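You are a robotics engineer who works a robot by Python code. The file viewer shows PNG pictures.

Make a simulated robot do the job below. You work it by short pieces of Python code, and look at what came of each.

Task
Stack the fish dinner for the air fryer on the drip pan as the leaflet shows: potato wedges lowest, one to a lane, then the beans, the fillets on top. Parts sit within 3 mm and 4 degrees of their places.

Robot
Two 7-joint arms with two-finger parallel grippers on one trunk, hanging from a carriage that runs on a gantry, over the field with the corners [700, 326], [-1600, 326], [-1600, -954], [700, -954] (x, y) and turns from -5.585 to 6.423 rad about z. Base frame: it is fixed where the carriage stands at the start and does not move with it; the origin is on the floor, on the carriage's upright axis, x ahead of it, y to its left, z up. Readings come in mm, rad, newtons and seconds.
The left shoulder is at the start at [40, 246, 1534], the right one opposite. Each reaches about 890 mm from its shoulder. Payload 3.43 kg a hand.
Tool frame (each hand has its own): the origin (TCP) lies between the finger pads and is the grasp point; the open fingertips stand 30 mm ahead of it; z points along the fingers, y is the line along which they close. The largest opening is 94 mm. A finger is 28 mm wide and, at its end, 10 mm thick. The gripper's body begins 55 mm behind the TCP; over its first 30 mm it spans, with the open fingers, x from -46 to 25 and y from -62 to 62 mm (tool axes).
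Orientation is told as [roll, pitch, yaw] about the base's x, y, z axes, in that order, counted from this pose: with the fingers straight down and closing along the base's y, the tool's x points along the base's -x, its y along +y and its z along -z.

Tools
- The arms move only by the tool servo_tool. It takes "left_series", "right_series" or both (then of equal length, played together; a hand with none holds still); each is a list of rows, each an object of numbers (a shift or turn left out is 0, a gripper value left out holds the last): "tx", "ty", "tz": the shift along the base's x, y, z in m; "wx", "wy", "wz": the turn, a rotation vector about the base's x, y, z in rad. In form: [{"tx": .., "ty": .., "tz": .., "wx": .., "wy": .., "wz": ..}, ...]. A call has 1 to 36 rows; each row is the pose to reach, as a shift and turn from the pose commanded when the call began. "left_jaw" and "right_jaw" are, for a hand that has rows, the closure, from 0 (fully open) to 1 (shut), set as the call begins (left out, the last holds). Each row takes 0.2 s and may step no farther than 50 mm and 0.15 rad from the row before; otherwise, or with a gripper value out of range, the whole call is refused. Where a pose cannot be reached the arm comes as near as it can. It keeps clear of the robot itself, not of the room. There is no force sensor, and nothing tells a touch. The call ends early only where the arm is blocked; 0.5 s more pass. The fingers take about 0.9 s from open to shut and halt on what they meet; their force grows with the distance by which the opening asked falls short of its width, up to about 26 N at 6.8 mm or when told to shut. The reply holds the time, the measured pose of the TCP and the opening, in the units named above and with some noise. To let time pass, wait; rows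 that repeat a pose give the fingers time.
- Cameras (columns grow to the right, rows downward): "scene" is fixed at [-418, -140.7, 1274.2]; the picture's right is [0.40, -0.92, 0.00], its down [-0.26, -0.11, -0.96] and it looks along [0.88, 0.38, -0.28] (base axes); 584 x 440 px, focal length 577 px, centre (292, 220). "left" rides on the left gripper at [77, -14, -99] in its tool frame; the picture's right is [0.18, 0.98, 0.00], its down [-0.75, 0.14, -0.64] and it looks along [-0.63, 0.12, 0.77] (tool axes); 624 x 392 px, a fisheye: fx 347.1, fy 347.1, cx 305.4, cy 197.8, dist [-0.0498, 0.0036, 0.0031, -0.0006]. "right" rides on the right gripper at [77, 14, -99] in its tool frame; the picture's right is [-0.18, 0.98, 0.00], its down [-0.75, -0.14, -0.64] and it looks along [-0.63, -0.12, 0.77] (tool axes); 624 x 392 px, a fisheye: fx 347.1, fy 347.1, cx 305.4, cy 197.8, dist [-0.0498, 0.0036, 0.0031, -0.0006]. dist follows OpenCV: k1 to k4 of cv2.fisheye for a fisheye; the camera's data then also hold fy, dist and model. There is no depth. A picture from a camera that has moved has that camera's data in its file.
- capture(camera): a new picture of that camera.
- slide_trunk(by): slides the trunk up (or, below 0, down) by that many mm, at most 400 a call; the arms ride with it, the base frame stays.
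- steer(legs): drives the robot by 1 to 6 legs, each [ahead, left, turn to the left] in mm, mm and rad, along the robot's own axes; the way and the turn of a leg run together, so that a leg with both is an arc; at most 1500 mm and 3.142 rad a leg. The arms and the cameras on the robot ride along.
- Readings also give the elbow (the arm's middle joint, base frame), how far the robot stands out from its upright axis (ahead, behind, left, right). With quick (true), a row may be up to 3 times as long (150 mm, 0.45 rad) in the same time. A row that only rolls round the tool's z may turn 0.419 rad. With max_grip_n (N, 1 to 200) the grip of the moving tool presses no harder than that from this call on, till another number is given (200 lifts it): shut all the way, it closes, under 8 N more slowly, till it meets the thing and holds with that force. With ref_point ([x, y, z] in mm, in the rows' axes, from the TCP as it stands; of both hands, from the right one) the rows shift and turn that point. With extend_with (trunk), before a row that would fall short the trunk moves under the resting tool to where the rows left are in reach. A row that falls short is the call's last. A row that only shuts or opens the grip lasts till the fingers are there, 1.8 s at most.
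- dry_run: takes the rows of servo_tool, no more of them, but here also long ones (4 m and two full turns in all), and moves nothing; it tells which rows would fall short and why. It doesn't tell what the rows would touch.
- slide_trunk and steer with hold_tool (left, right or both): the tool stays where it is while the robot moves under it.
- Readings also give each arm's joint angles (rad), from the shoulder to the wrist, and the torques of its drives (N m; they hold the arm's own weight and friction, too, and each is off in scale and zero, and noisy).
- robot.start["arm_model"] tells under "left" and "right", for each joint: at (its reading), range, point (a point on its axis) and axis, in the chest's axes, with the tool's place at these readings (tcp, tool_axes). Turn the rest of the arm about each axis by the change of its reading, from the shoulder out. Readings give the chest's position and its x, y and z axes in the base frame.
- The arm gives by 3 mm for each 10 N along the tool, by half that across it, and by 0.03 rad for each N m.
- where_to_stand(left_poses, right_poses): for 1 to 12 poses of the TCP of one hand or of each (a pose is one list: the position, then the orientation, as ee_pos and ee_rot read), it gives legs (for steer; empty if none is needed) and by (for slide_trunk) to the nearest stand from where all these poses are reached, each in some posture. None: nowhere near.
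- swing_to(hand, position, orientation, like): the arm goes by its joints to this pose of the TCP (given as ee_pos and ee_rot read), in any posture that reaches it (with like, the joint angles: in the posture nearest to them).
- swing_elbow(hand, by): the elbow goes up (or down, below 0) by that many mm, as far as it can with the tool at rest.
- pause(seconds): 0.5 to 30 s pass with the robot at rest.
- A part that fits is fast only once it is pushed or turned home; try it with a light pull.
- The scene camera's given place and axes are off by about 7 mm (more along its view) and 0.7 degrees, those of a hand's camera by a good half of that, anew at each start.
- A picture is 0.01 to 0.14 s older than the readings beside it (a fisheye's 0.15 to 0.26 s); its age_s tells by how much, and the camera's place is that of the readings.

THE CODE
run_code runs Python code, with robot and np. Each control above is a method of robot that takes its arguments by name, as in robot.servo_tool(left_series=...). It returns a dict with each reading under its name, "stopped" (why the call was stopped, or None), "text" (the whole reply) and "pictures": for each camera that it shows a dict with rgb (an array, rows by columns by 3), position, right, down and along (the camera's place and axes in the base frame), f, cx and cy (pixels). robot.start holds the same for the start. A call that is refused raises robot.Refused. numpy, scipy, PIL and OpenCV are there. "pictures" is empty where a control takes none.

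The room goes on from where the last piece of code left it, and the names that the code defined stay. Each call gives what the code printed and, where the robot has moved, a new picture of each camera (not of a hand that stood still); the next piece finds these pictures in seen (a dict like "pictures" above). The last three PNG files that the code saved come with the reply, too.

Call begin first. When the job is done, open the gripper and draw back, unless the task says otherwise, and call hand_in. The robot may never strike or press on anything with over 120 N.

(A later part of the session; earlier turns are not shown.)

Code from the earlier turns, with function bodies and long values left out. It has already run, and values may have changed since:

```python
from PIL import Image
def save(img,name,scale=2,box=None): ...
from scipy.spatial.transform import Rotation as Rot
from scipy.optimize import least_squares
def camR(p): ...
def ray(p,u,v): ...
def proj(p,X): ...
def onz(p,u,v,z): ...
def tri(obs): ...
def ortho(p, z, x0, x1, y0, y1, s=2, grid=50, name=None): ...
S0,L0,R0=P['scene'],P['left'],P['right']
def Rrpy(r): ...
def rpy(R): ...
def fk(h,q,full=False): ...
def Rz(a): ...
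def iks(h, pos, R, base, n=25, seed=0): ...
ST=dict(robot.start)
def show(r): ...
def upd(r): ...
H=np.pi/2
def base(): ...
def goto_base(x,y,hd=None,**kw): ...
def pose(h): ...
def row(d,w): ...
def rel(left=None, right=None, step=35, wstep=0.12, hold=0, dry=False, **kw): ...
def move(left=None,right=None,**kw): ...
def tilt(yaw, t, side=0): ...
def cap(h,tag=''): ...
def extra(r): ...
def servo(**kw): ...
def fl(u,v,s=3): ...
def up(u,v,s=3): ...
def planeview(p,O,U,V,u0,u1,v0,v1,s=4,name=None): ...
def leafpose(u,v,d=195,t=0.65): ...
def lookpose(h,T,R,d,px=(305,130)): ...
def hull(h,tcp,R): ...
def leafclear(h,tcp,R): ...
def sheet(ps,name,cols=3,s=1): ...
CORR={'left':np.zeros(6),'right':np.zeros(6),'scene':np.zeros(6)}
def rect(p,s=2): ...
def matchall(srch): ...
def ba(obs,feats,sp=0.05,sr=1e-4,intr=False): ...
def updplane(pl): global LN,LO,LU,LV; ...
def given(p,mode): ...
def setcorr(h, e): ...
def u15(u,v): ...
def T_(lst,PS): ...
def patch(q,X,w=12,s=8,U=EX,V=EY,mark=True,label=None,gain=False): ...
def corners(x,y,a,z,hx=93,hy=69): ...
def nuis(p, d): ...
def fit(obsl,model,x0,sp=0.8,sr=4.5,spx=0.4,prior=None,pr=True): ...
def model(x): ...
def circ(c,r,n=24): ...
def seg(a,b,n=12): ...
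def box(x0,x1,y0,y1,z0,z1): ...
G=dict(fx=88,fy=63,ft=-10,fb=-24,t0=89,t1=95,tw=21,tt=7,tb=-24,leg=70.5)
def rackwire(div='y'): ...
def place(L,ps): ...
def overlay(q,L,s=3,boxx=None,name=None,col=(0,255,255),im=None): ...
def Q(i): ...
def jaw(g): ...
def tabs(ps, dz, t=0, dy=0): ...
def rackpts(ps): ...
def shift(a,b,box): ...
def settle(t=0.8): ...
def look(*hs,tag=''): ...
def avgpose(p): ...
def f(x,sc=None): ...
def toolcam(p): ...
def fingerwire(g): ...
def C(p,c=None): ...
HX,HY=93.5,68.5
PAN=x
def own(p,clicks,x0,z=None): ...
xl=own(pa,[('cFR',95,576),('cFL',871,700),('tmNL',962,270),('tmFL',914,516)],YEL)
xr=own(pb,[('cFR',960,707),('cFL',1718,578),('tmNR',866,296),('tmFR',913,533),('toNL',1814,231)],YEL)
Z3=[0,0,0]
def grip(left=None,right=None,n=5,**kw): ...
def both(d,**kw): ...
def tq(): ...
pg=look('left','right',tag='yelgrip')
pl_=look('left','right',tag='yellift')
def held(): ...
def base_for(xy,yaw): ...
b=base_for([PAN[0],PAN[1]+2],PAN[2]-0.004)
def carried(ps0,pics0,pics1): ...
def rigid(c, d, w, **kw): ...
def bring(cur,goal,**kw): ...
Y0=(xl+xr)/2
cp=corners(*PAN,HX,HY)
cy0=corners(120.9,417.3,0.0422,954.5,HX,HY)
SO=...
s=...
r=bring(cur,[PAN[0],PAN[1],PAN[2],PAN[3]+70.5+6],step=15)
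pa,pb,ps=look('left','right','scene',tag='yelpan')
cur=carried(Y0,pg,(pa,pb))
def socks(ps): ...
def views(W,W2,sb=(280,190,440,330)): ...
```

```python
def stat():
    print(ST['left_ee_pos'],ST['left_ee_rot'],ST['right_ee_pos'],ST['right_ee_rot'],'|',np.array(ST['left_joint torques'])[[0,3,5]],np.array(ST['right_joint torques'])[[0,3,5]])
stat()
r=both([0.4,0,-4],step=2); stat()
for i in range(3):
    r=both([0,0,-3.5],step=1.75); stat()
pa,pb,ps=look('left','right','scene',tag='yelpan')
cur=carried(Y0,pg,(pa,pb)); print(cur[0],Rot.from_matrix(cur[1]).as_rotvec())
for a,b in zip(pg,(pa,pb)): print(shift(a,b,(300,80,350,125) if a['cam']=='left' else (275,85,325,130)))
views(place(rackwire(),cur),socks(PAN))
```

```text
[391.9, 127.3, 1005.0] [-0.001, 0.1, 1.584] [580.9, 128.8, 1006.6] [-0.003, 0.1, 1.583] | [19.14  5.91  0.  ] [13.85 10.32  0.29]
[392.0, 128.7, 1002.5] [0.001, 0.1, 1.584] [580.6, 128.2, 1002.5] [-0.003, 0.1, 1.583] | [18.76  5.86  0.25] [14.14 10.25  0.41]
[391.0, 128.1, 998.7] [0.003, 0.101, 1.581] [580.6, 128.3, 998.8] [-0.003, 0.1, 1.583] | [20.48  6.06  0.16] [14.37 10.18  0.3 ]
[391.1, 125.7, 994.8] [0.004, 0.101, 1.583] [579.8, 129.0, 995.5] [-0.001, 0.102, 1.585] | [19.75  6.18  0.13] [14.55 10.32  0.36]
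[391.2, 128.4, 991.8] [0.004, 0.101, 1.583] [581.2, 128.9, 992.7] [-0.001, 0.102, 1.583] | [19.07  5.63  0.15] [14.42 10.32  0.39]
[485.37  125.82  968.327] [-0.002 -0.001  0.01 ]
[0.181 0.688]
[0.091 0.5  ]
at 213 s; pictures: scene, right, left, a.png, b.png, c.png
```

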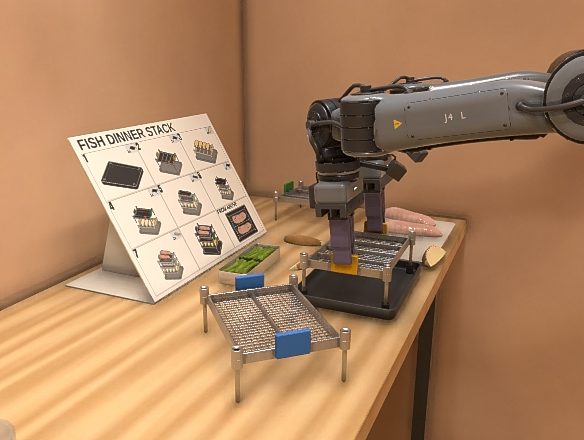

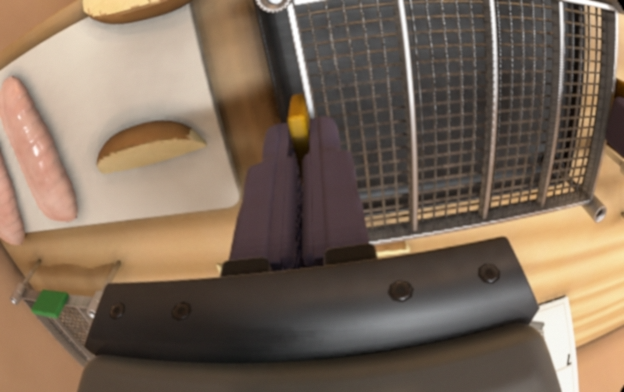

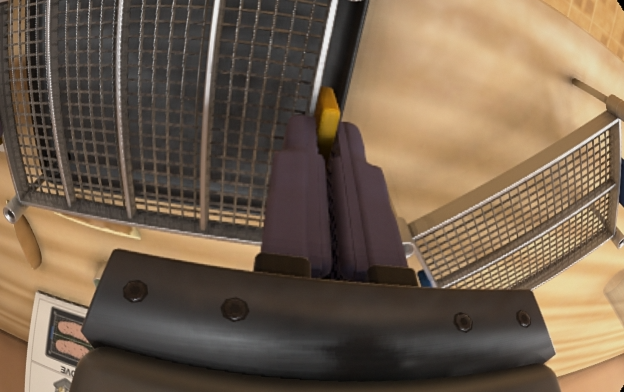

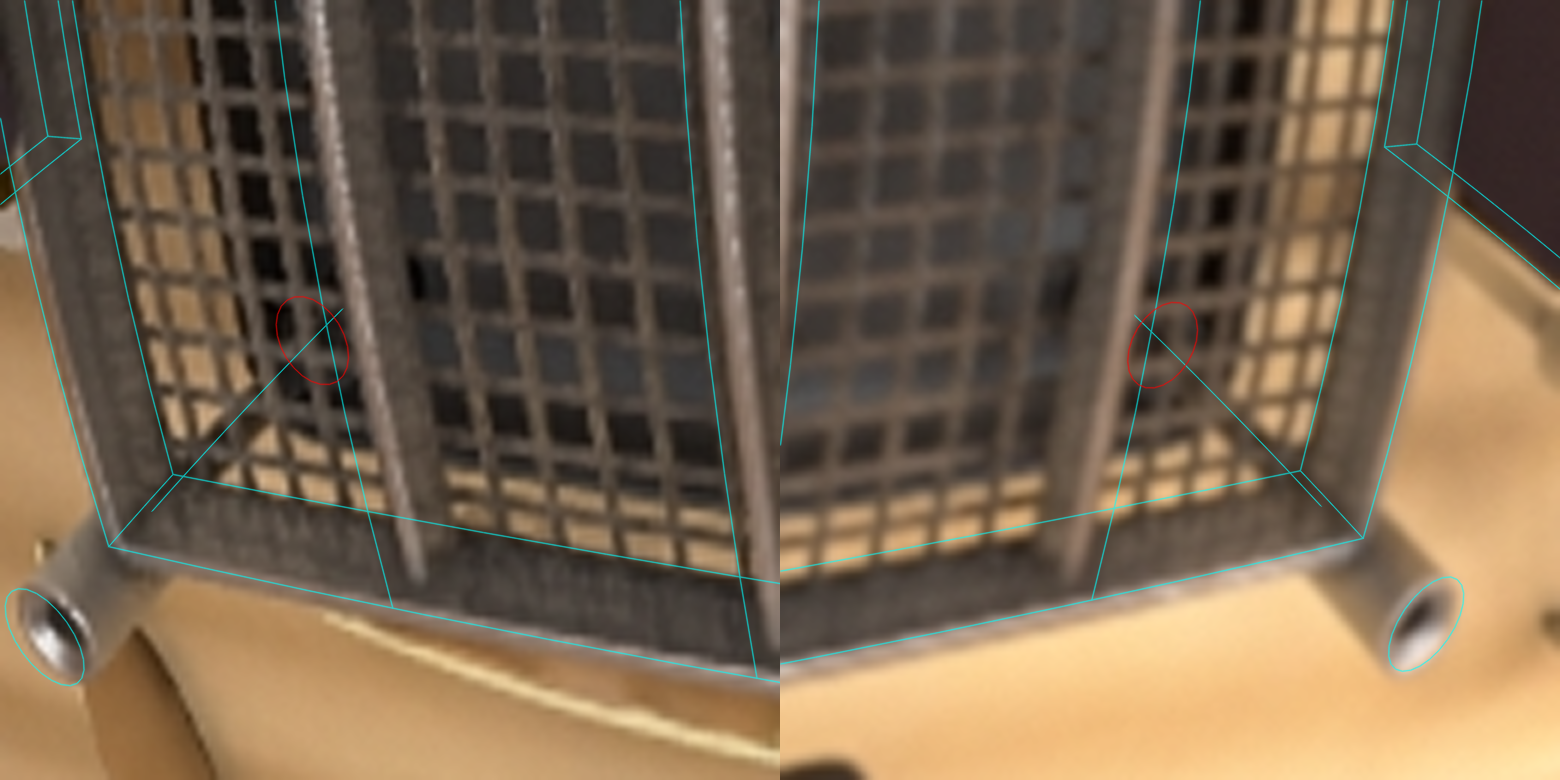

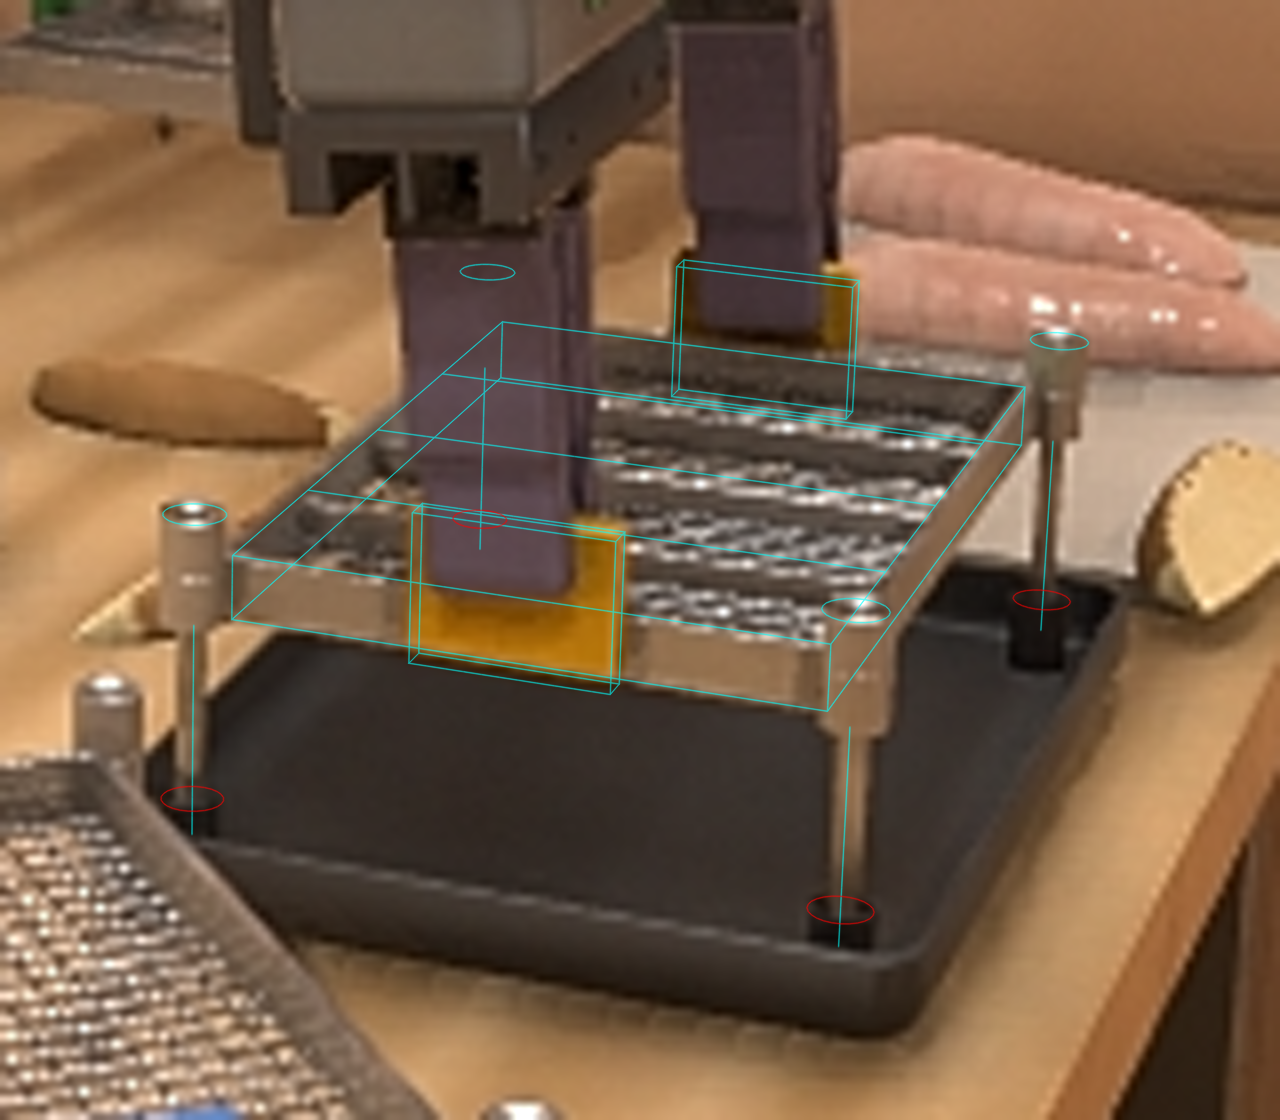

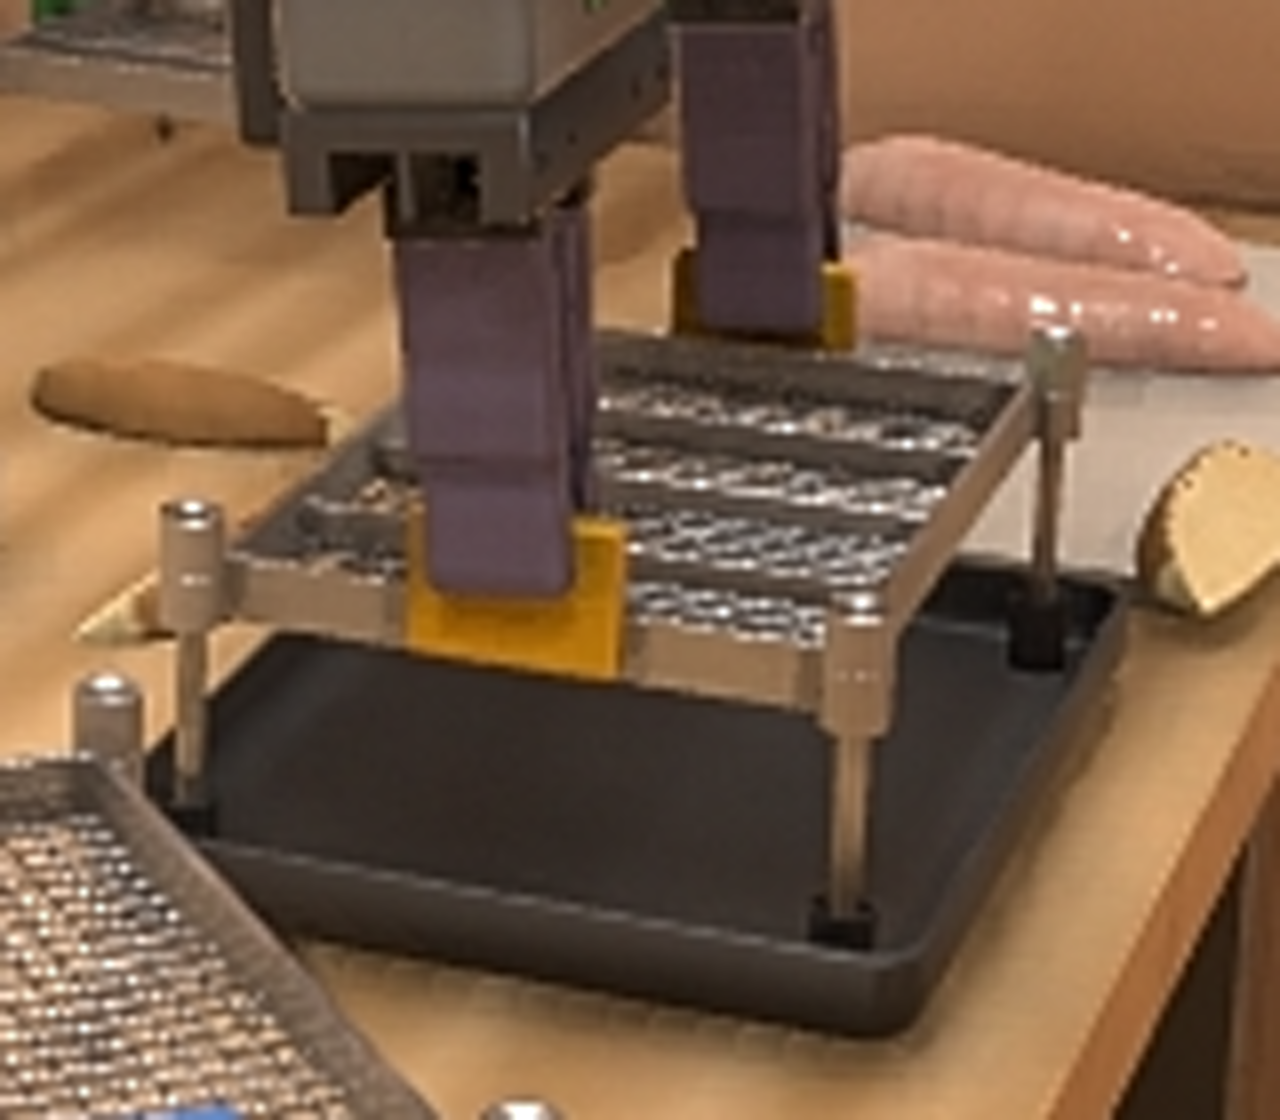

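```python
def elb(hs=('left','right')): return np.array([ST[h+'_joint torques'][3] for h in hs])
def seat(maxd,st=2.0,thr=0.9,hs=('left','right')):
    e0=elb(hs); d=0
    while d<maxd-1e-6:
        rel(**{h:([0,0,-st],Z3) for h in hs}); d+=st; e=elb(hs); print(d,[ST[h+'_ee_pos'][2] for h in hs],(e-e0).round(2))
        if (e0-e).mean()>thr: return True
    return False
print(seat(14))
```

```text
2.0 [989.5, 989.8] [-0.45 -0.27]
4.0 [987.2, 987.9] [-0.02 -0.96]
6.0 [984.7, 987.0] [-0.55 -1.05]
8.0 [984.6, 984.2] [-1.6  -1.31]
True
at 216 s; pictures: scene, right, left
```

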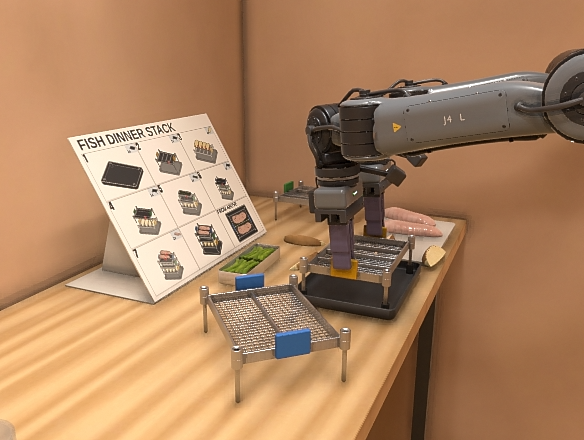

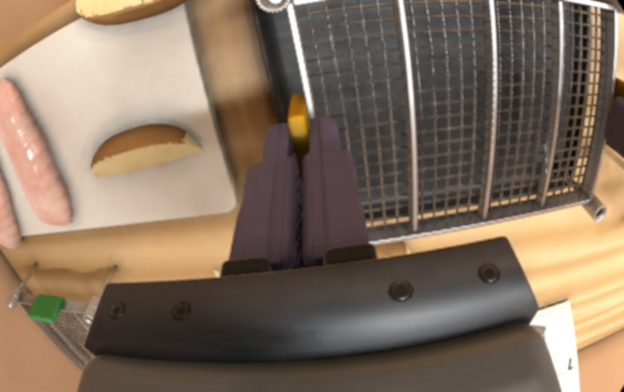

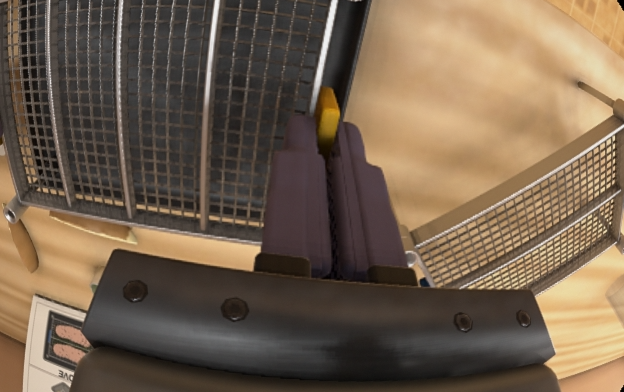

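```python
print(elb())
p0=look('left','right','scene')
for i in range(2):
    both([0,0,-1.5]); print(ST['left_ee_pos'][2],ST['right_ee_pos'][2],elb())
    p1=look('left','right','scene'); print(shift(p0[2],p1[2],(372,250,400,290)),shift(p0[0],p1[0],(40,10,220,200)),shift(p0[1],p1[1],(420,10,600,200)))
```

```text
[4.59 9.62]
984.6 984.0 [4.27 8.74]
[-0.096 -0.008] [ 0.056 -0.009] [0.155 0.194]
984.6 984.0 [4.12 7.29]
[-0.065 -0.071] [ 0.051 -0.002] [0.159 0.26 ]
at 219 s; pictures: scene
```

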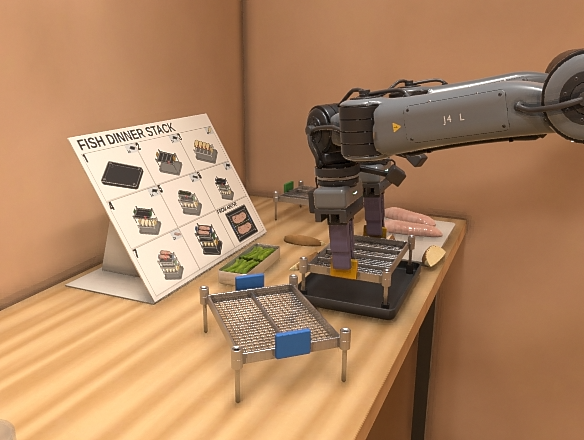

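```python
both([0,0,3.5]); print(elb())
grip(jaw(36),jaw(36)); both([0,0,35],step=12)
pa,pb,ps=look('left','right','scene',tag='y1'); show(ST)
Y1=np.array([PAN[0],PAN[1],PAN[2],961.])
def rackwire(div='y'):
    L=[]
    for sx in(1,-1):
        for sy in(1,-1):
            L+=[circ([sx*HX,sy*HY,0],6.5),seg([sx*HX,sy*HY,-24],[sx*HX,sy*HY,-G['leg']])]
        L+=box(sx*G['t0'],sx*G['t1'],-G['tw'],G['tw'],G['tb'],G['tt'])
    L+=box(-G['fx'],G['fx'],-G['fy'],G['fy'],G['fb'],G['ft'])
    if div=='y': L+=[seg([a,-G['fy'],-14],[a,G['fy'],-14]) for a in(-G['fx']/2,0,G['fx']/2)]
    if div=='b': L+=[seg([-G['fx'],0,-14],[G['fx'],0,-14])]
    if div=='g': L+=[seg([-G['fx'],a,-14],[G['fx'],a,-14]) for a in(-33,33)]
    return L
G.update(t0=90.5,t1=97.5)
W=place(rackwire(),Y1)
overlay(C(pa),W,3,(0,0,624,290),name='a.png'); overlay(C(pb),W,3,(0,0,624,290),name='b.png'); overlay(C(ps),W,8,(280,200,440,330),name='c.png');
```

```text
[ 6.01 10.63]
t 222.8 stop None
left [390.3, 128.7, 1019.6] [0.002, 0.1, 1.581] gap 35.4 elb [293.7, -195.1, 1236.4] q [0.398, -0.134, -0.147, 1.162, -0.436, -1.684, 0.632]
right [580.2, 129.7, 1019.7] [-0.001, 0.1, 1.583] gap 35.6 elb [684.8, -190.7, 1235.9] q [0.401, -0.136, -0.15, 1.155, -0.45, -1.682, 0.639]
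[488.8, -390.9, 1.576] [490.6, -391.1, 1533.9] [597.0, 94.0, 311.0, 311.0]
at 223 s; pictures: scene, right, left, a.png, b.png, c.png
```

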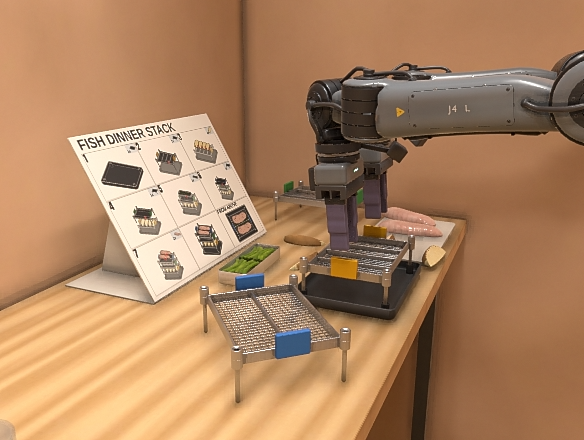

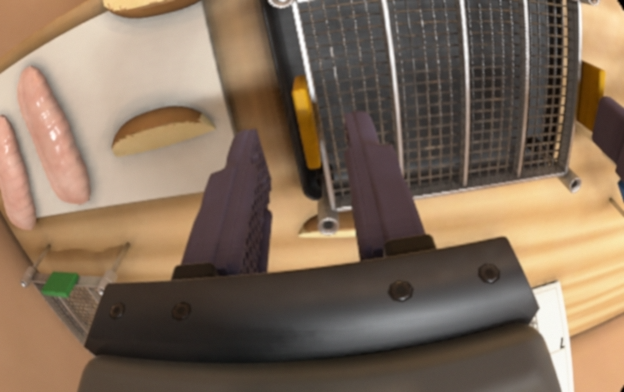

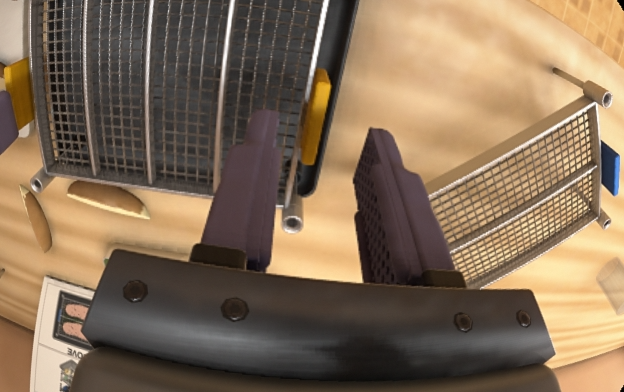

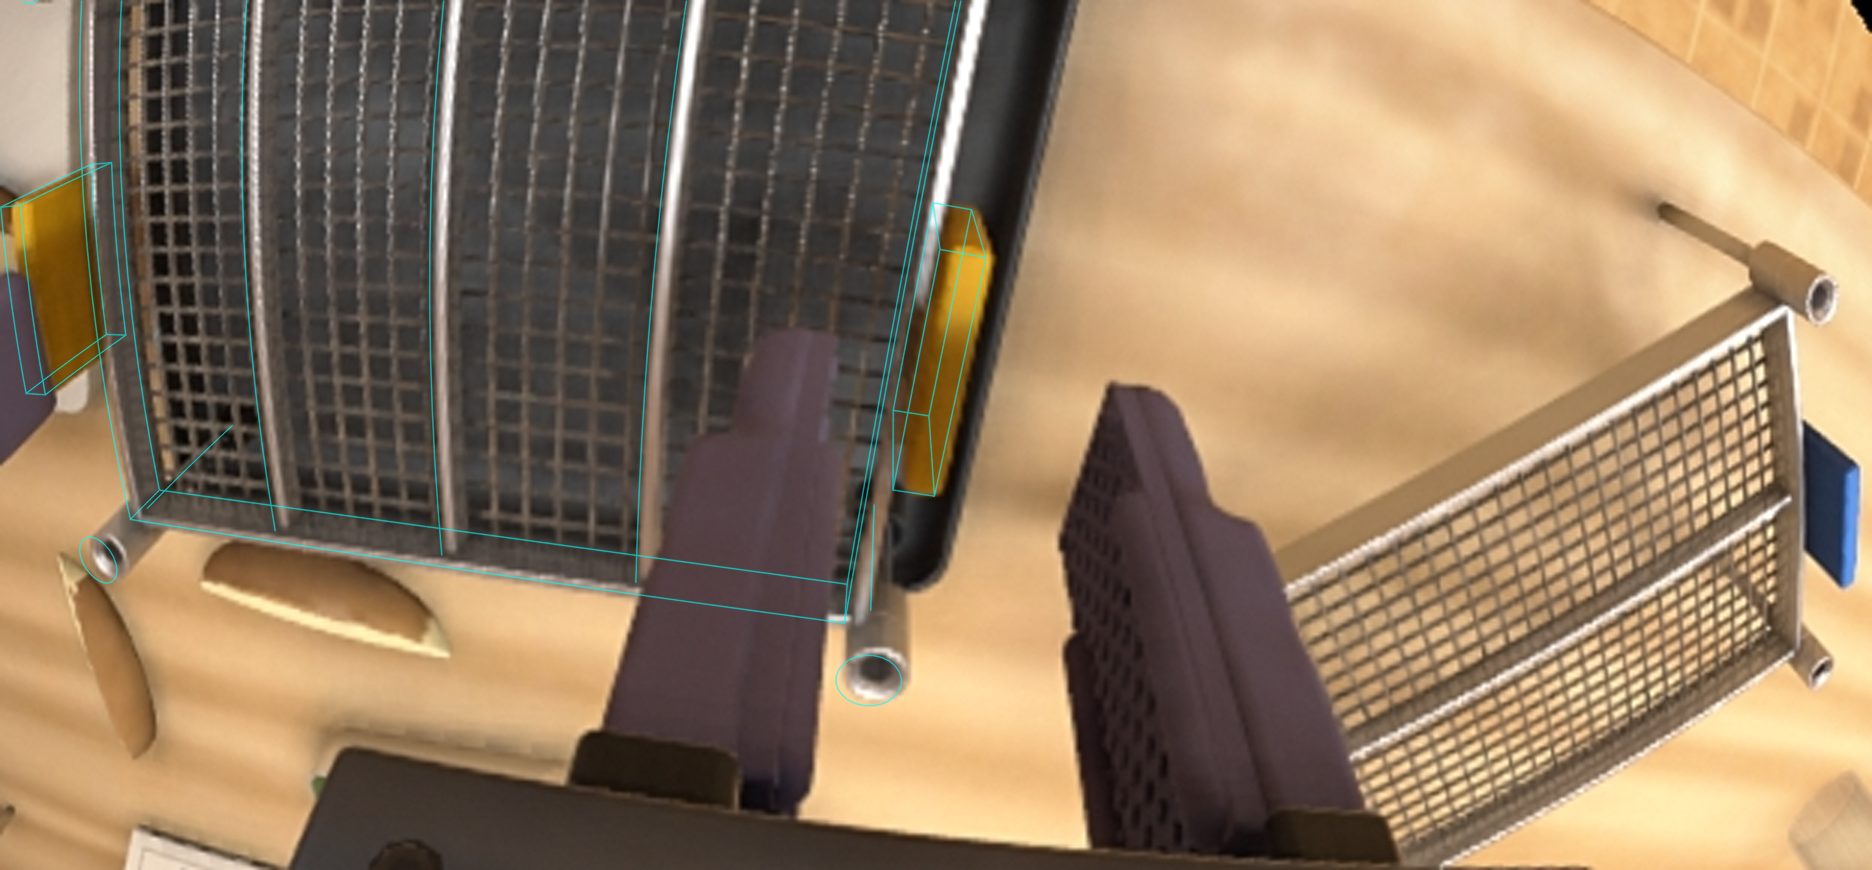

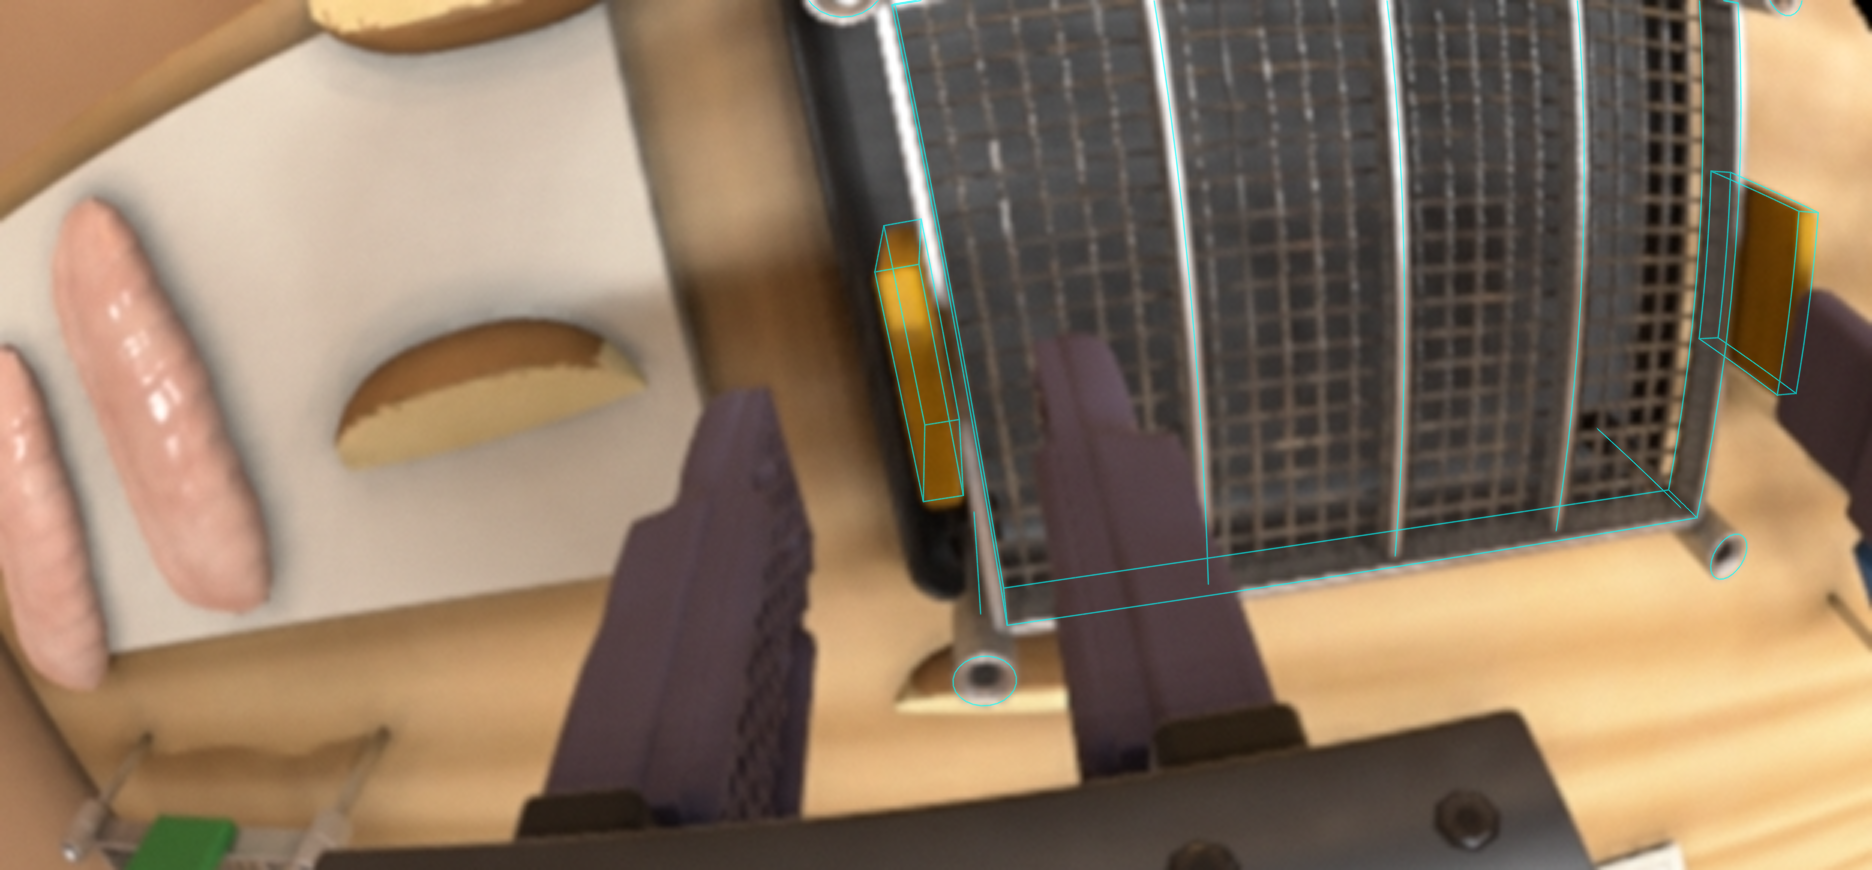

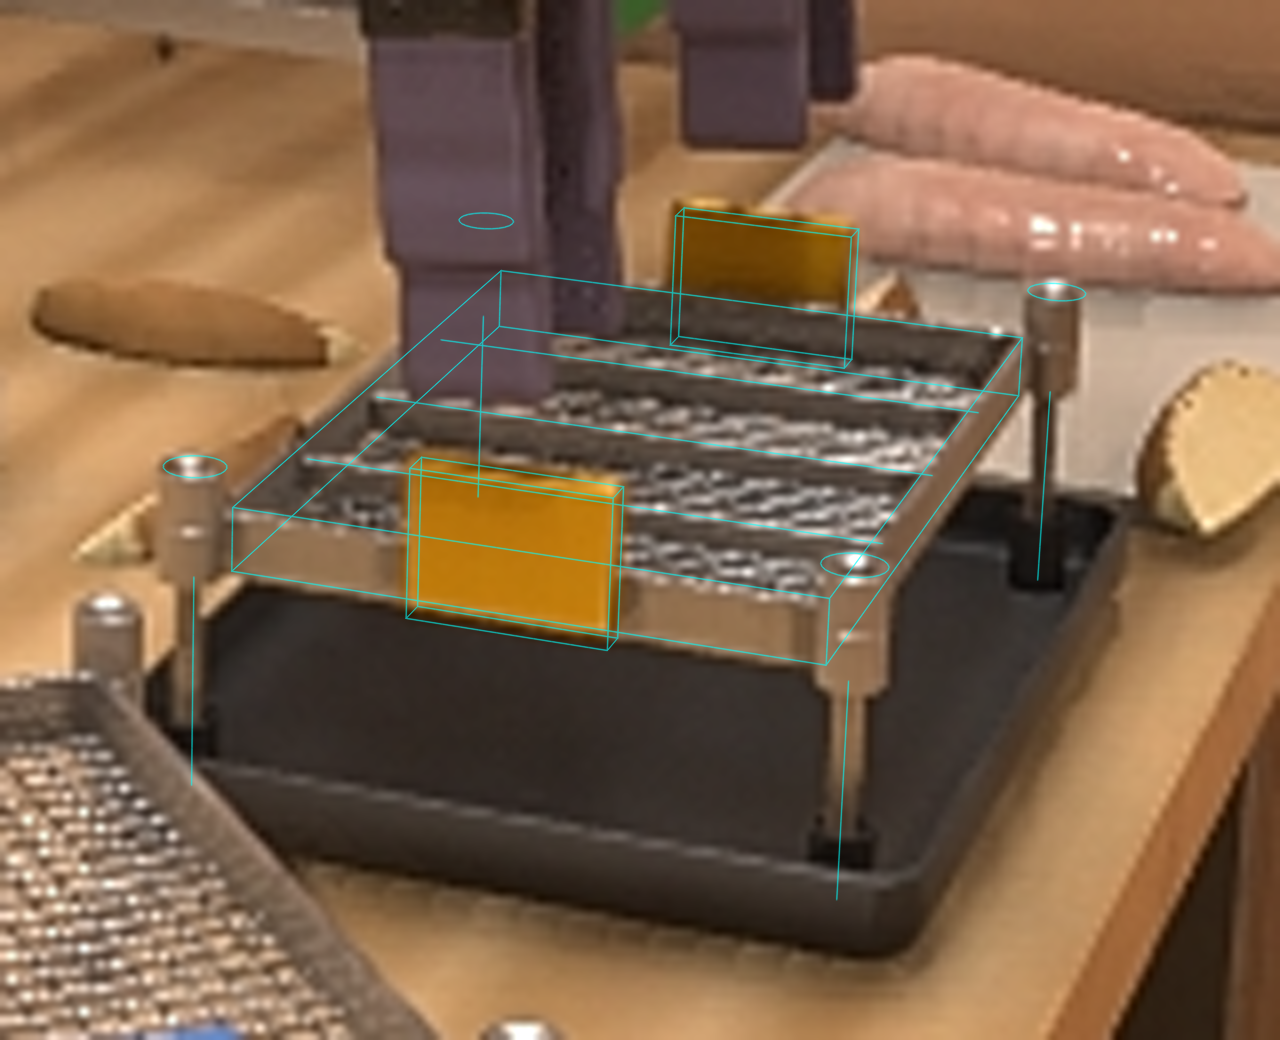

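```python
both([0,0,50],left_jaw=0,right_jaw=0)
r=move(right=([700,70,1075],[0,0,H]),left=([420,130,1075],tilt(H,-0.1)))
r=goto_base(660,-250,H); show(r)
WP=[]
for pos,R in [([575,270,1000],tilt(H,-0.25)),([680,320,990],tilt(H,-0.25)),([660,310,960],tilt(H-1.2,-0.1))]:
    r=move(left=(pos,R)); WP.append(look('left',tag='w')); print(r['left_ee_pos'],r['left_elbow'],r['left_joint angles'])
sheet(WP,'a.png',2,1.5)
```

```text
t 227.0 stop None
left [592.2, 270.9, 1074.2] [0.0, 0.096, 1.567] gap 93.8 elb [486.2, -48.5, 1242.2] q [0.407, -0.204, -0.15, 1.272, -0.424, -1.822, 0.639]
right [871.3, 210.1, 1074.0] [0.005, 0.001, 1.565] gap 93.9 elb [854.6, -134.5, 1208.2] q [0.133, -0.15, 0.159, 1.703, -0.597, -1.862, 0.443]
[655.5, -250.8, 1.565] [656.5, -251.3, 1533.1] [597.0, 94.0, 314.0, 311.0]
[575.1, 269.8, 1000.8] [474.6, -21.4, 1257.0] [0.511, -0.176, -0.108, 0.911, -0.38, -1.693, 0.579]
>> left hand out of reach, approached as far as the arm can: row 3 (row 3: the arm is stretched; short by 12.0 mm and 0.0 rad)
[644.9, 303.4, 993.7] [525.4, 59.7, 1362.0] [0.909, -0.326, -0.141, 0.176, 0.003, -1.356, 0.346]
>> left hand out of reach, approached as far as the arm can: row 3 (row 3: the arm is stretched; short by 5.0 mm and 0.105 rad)
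[646.0, 299.7, 988.5] [527.2, 58.3, 1357.4] [0.894, -0.328, -0.201, 0.185, -0.038, -1.337, 0.197]
at 233 s; pictures: scene, right, left, a.png
```

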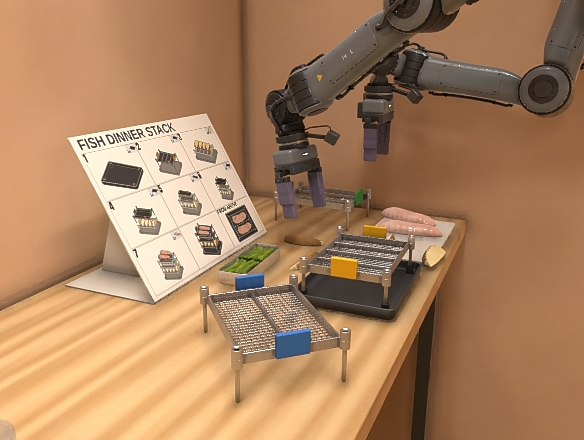

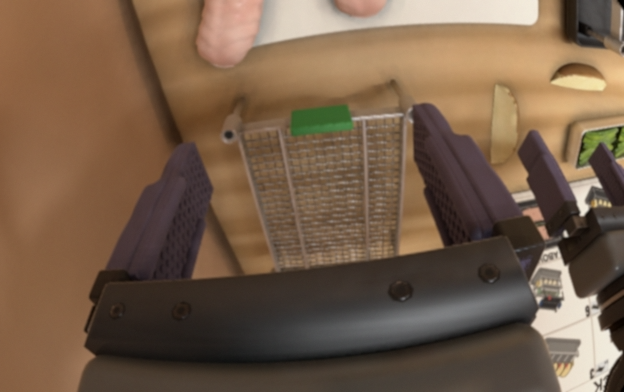

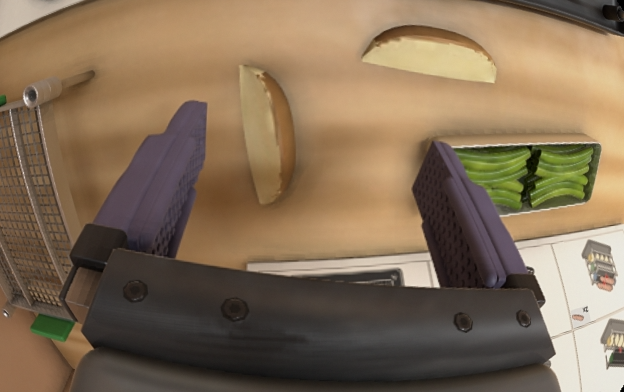

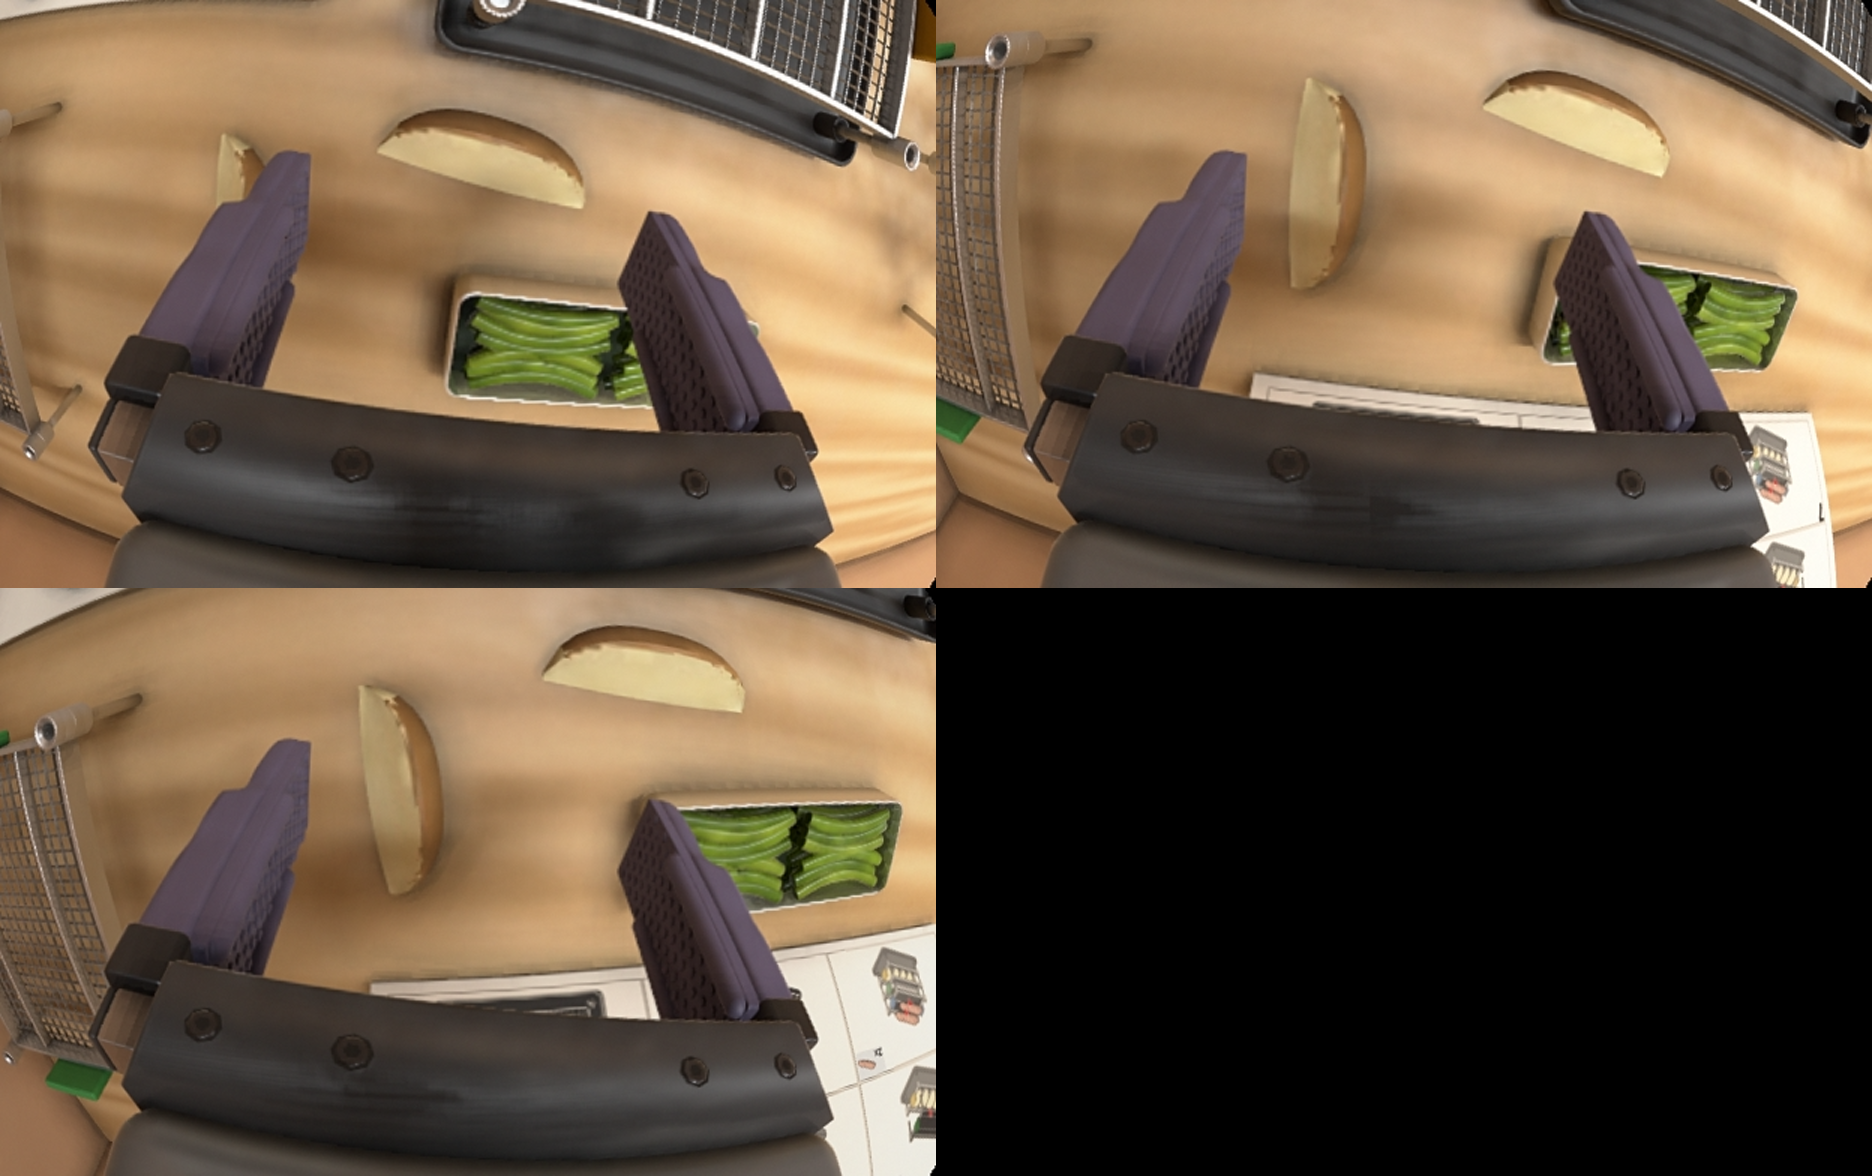

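```python
r=move(left=([600,220,1040],tilt(H,-0.1)))
r=goto_base(660,-130,H)
TZ=884
for pos,R in [([670,350,985],tilt(H,-0.35)),([560,290,985],tilt(H,-0.4)),([640,300,955],tilt(H-1.1,0.15)),([690,290,960],tilt(H+1.0,0.1))]:
    r=move(left=(pos,R)); WP.append(look('left',tag='w')); print(r['left_ee_pos'],r['left_elbow'],r['left_joint angles'])
sheet(WP[3:],'a.png',2,1.5)
sheet([ortho(C(p),TZ,500,720,220,390,4,20) for p in (WP[0],WP[2],WP[3],WP[4])],'b.png',2)
```

```text
>> left hand out of reach, approached as far as the arm can: row 1 (row 1: the arm would meet the robot's body; short by 5.0 mm and 0.017 rad)
[620.1, 342.1, 1024.4] [484.4, 43.6, 1224.8] [0.319, -0.175, -0.403, 1.253, 0.206, -1.772, 0.23]
>> left hand out of reach, approached as far as the arm can: row 2 (row 2: the arm would meet the robot's body; short by 19.0 mm and 0.052 rad)
[594.9, 318.1, 1006.2] [475.9, 30.4, 1220.8] [0.279, -0.159, -0.335, 1.255, 0.188, -1.834, 0.182]
[639.6, 301.2, 954.1] [452.3, -30.4, 1201.2] [0.094, -0.079, -0.394, 1.377, -0.302, -1.365, -0.4]
[689.4, 288.0, 960.7] [488.3, 9.6, 1213.3] [0.234, -0.152, -0.789, 1.196, 0.485, -1.485, 1.318]
at 248 s; pictures: scene, right, left, a.png, b.png
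```

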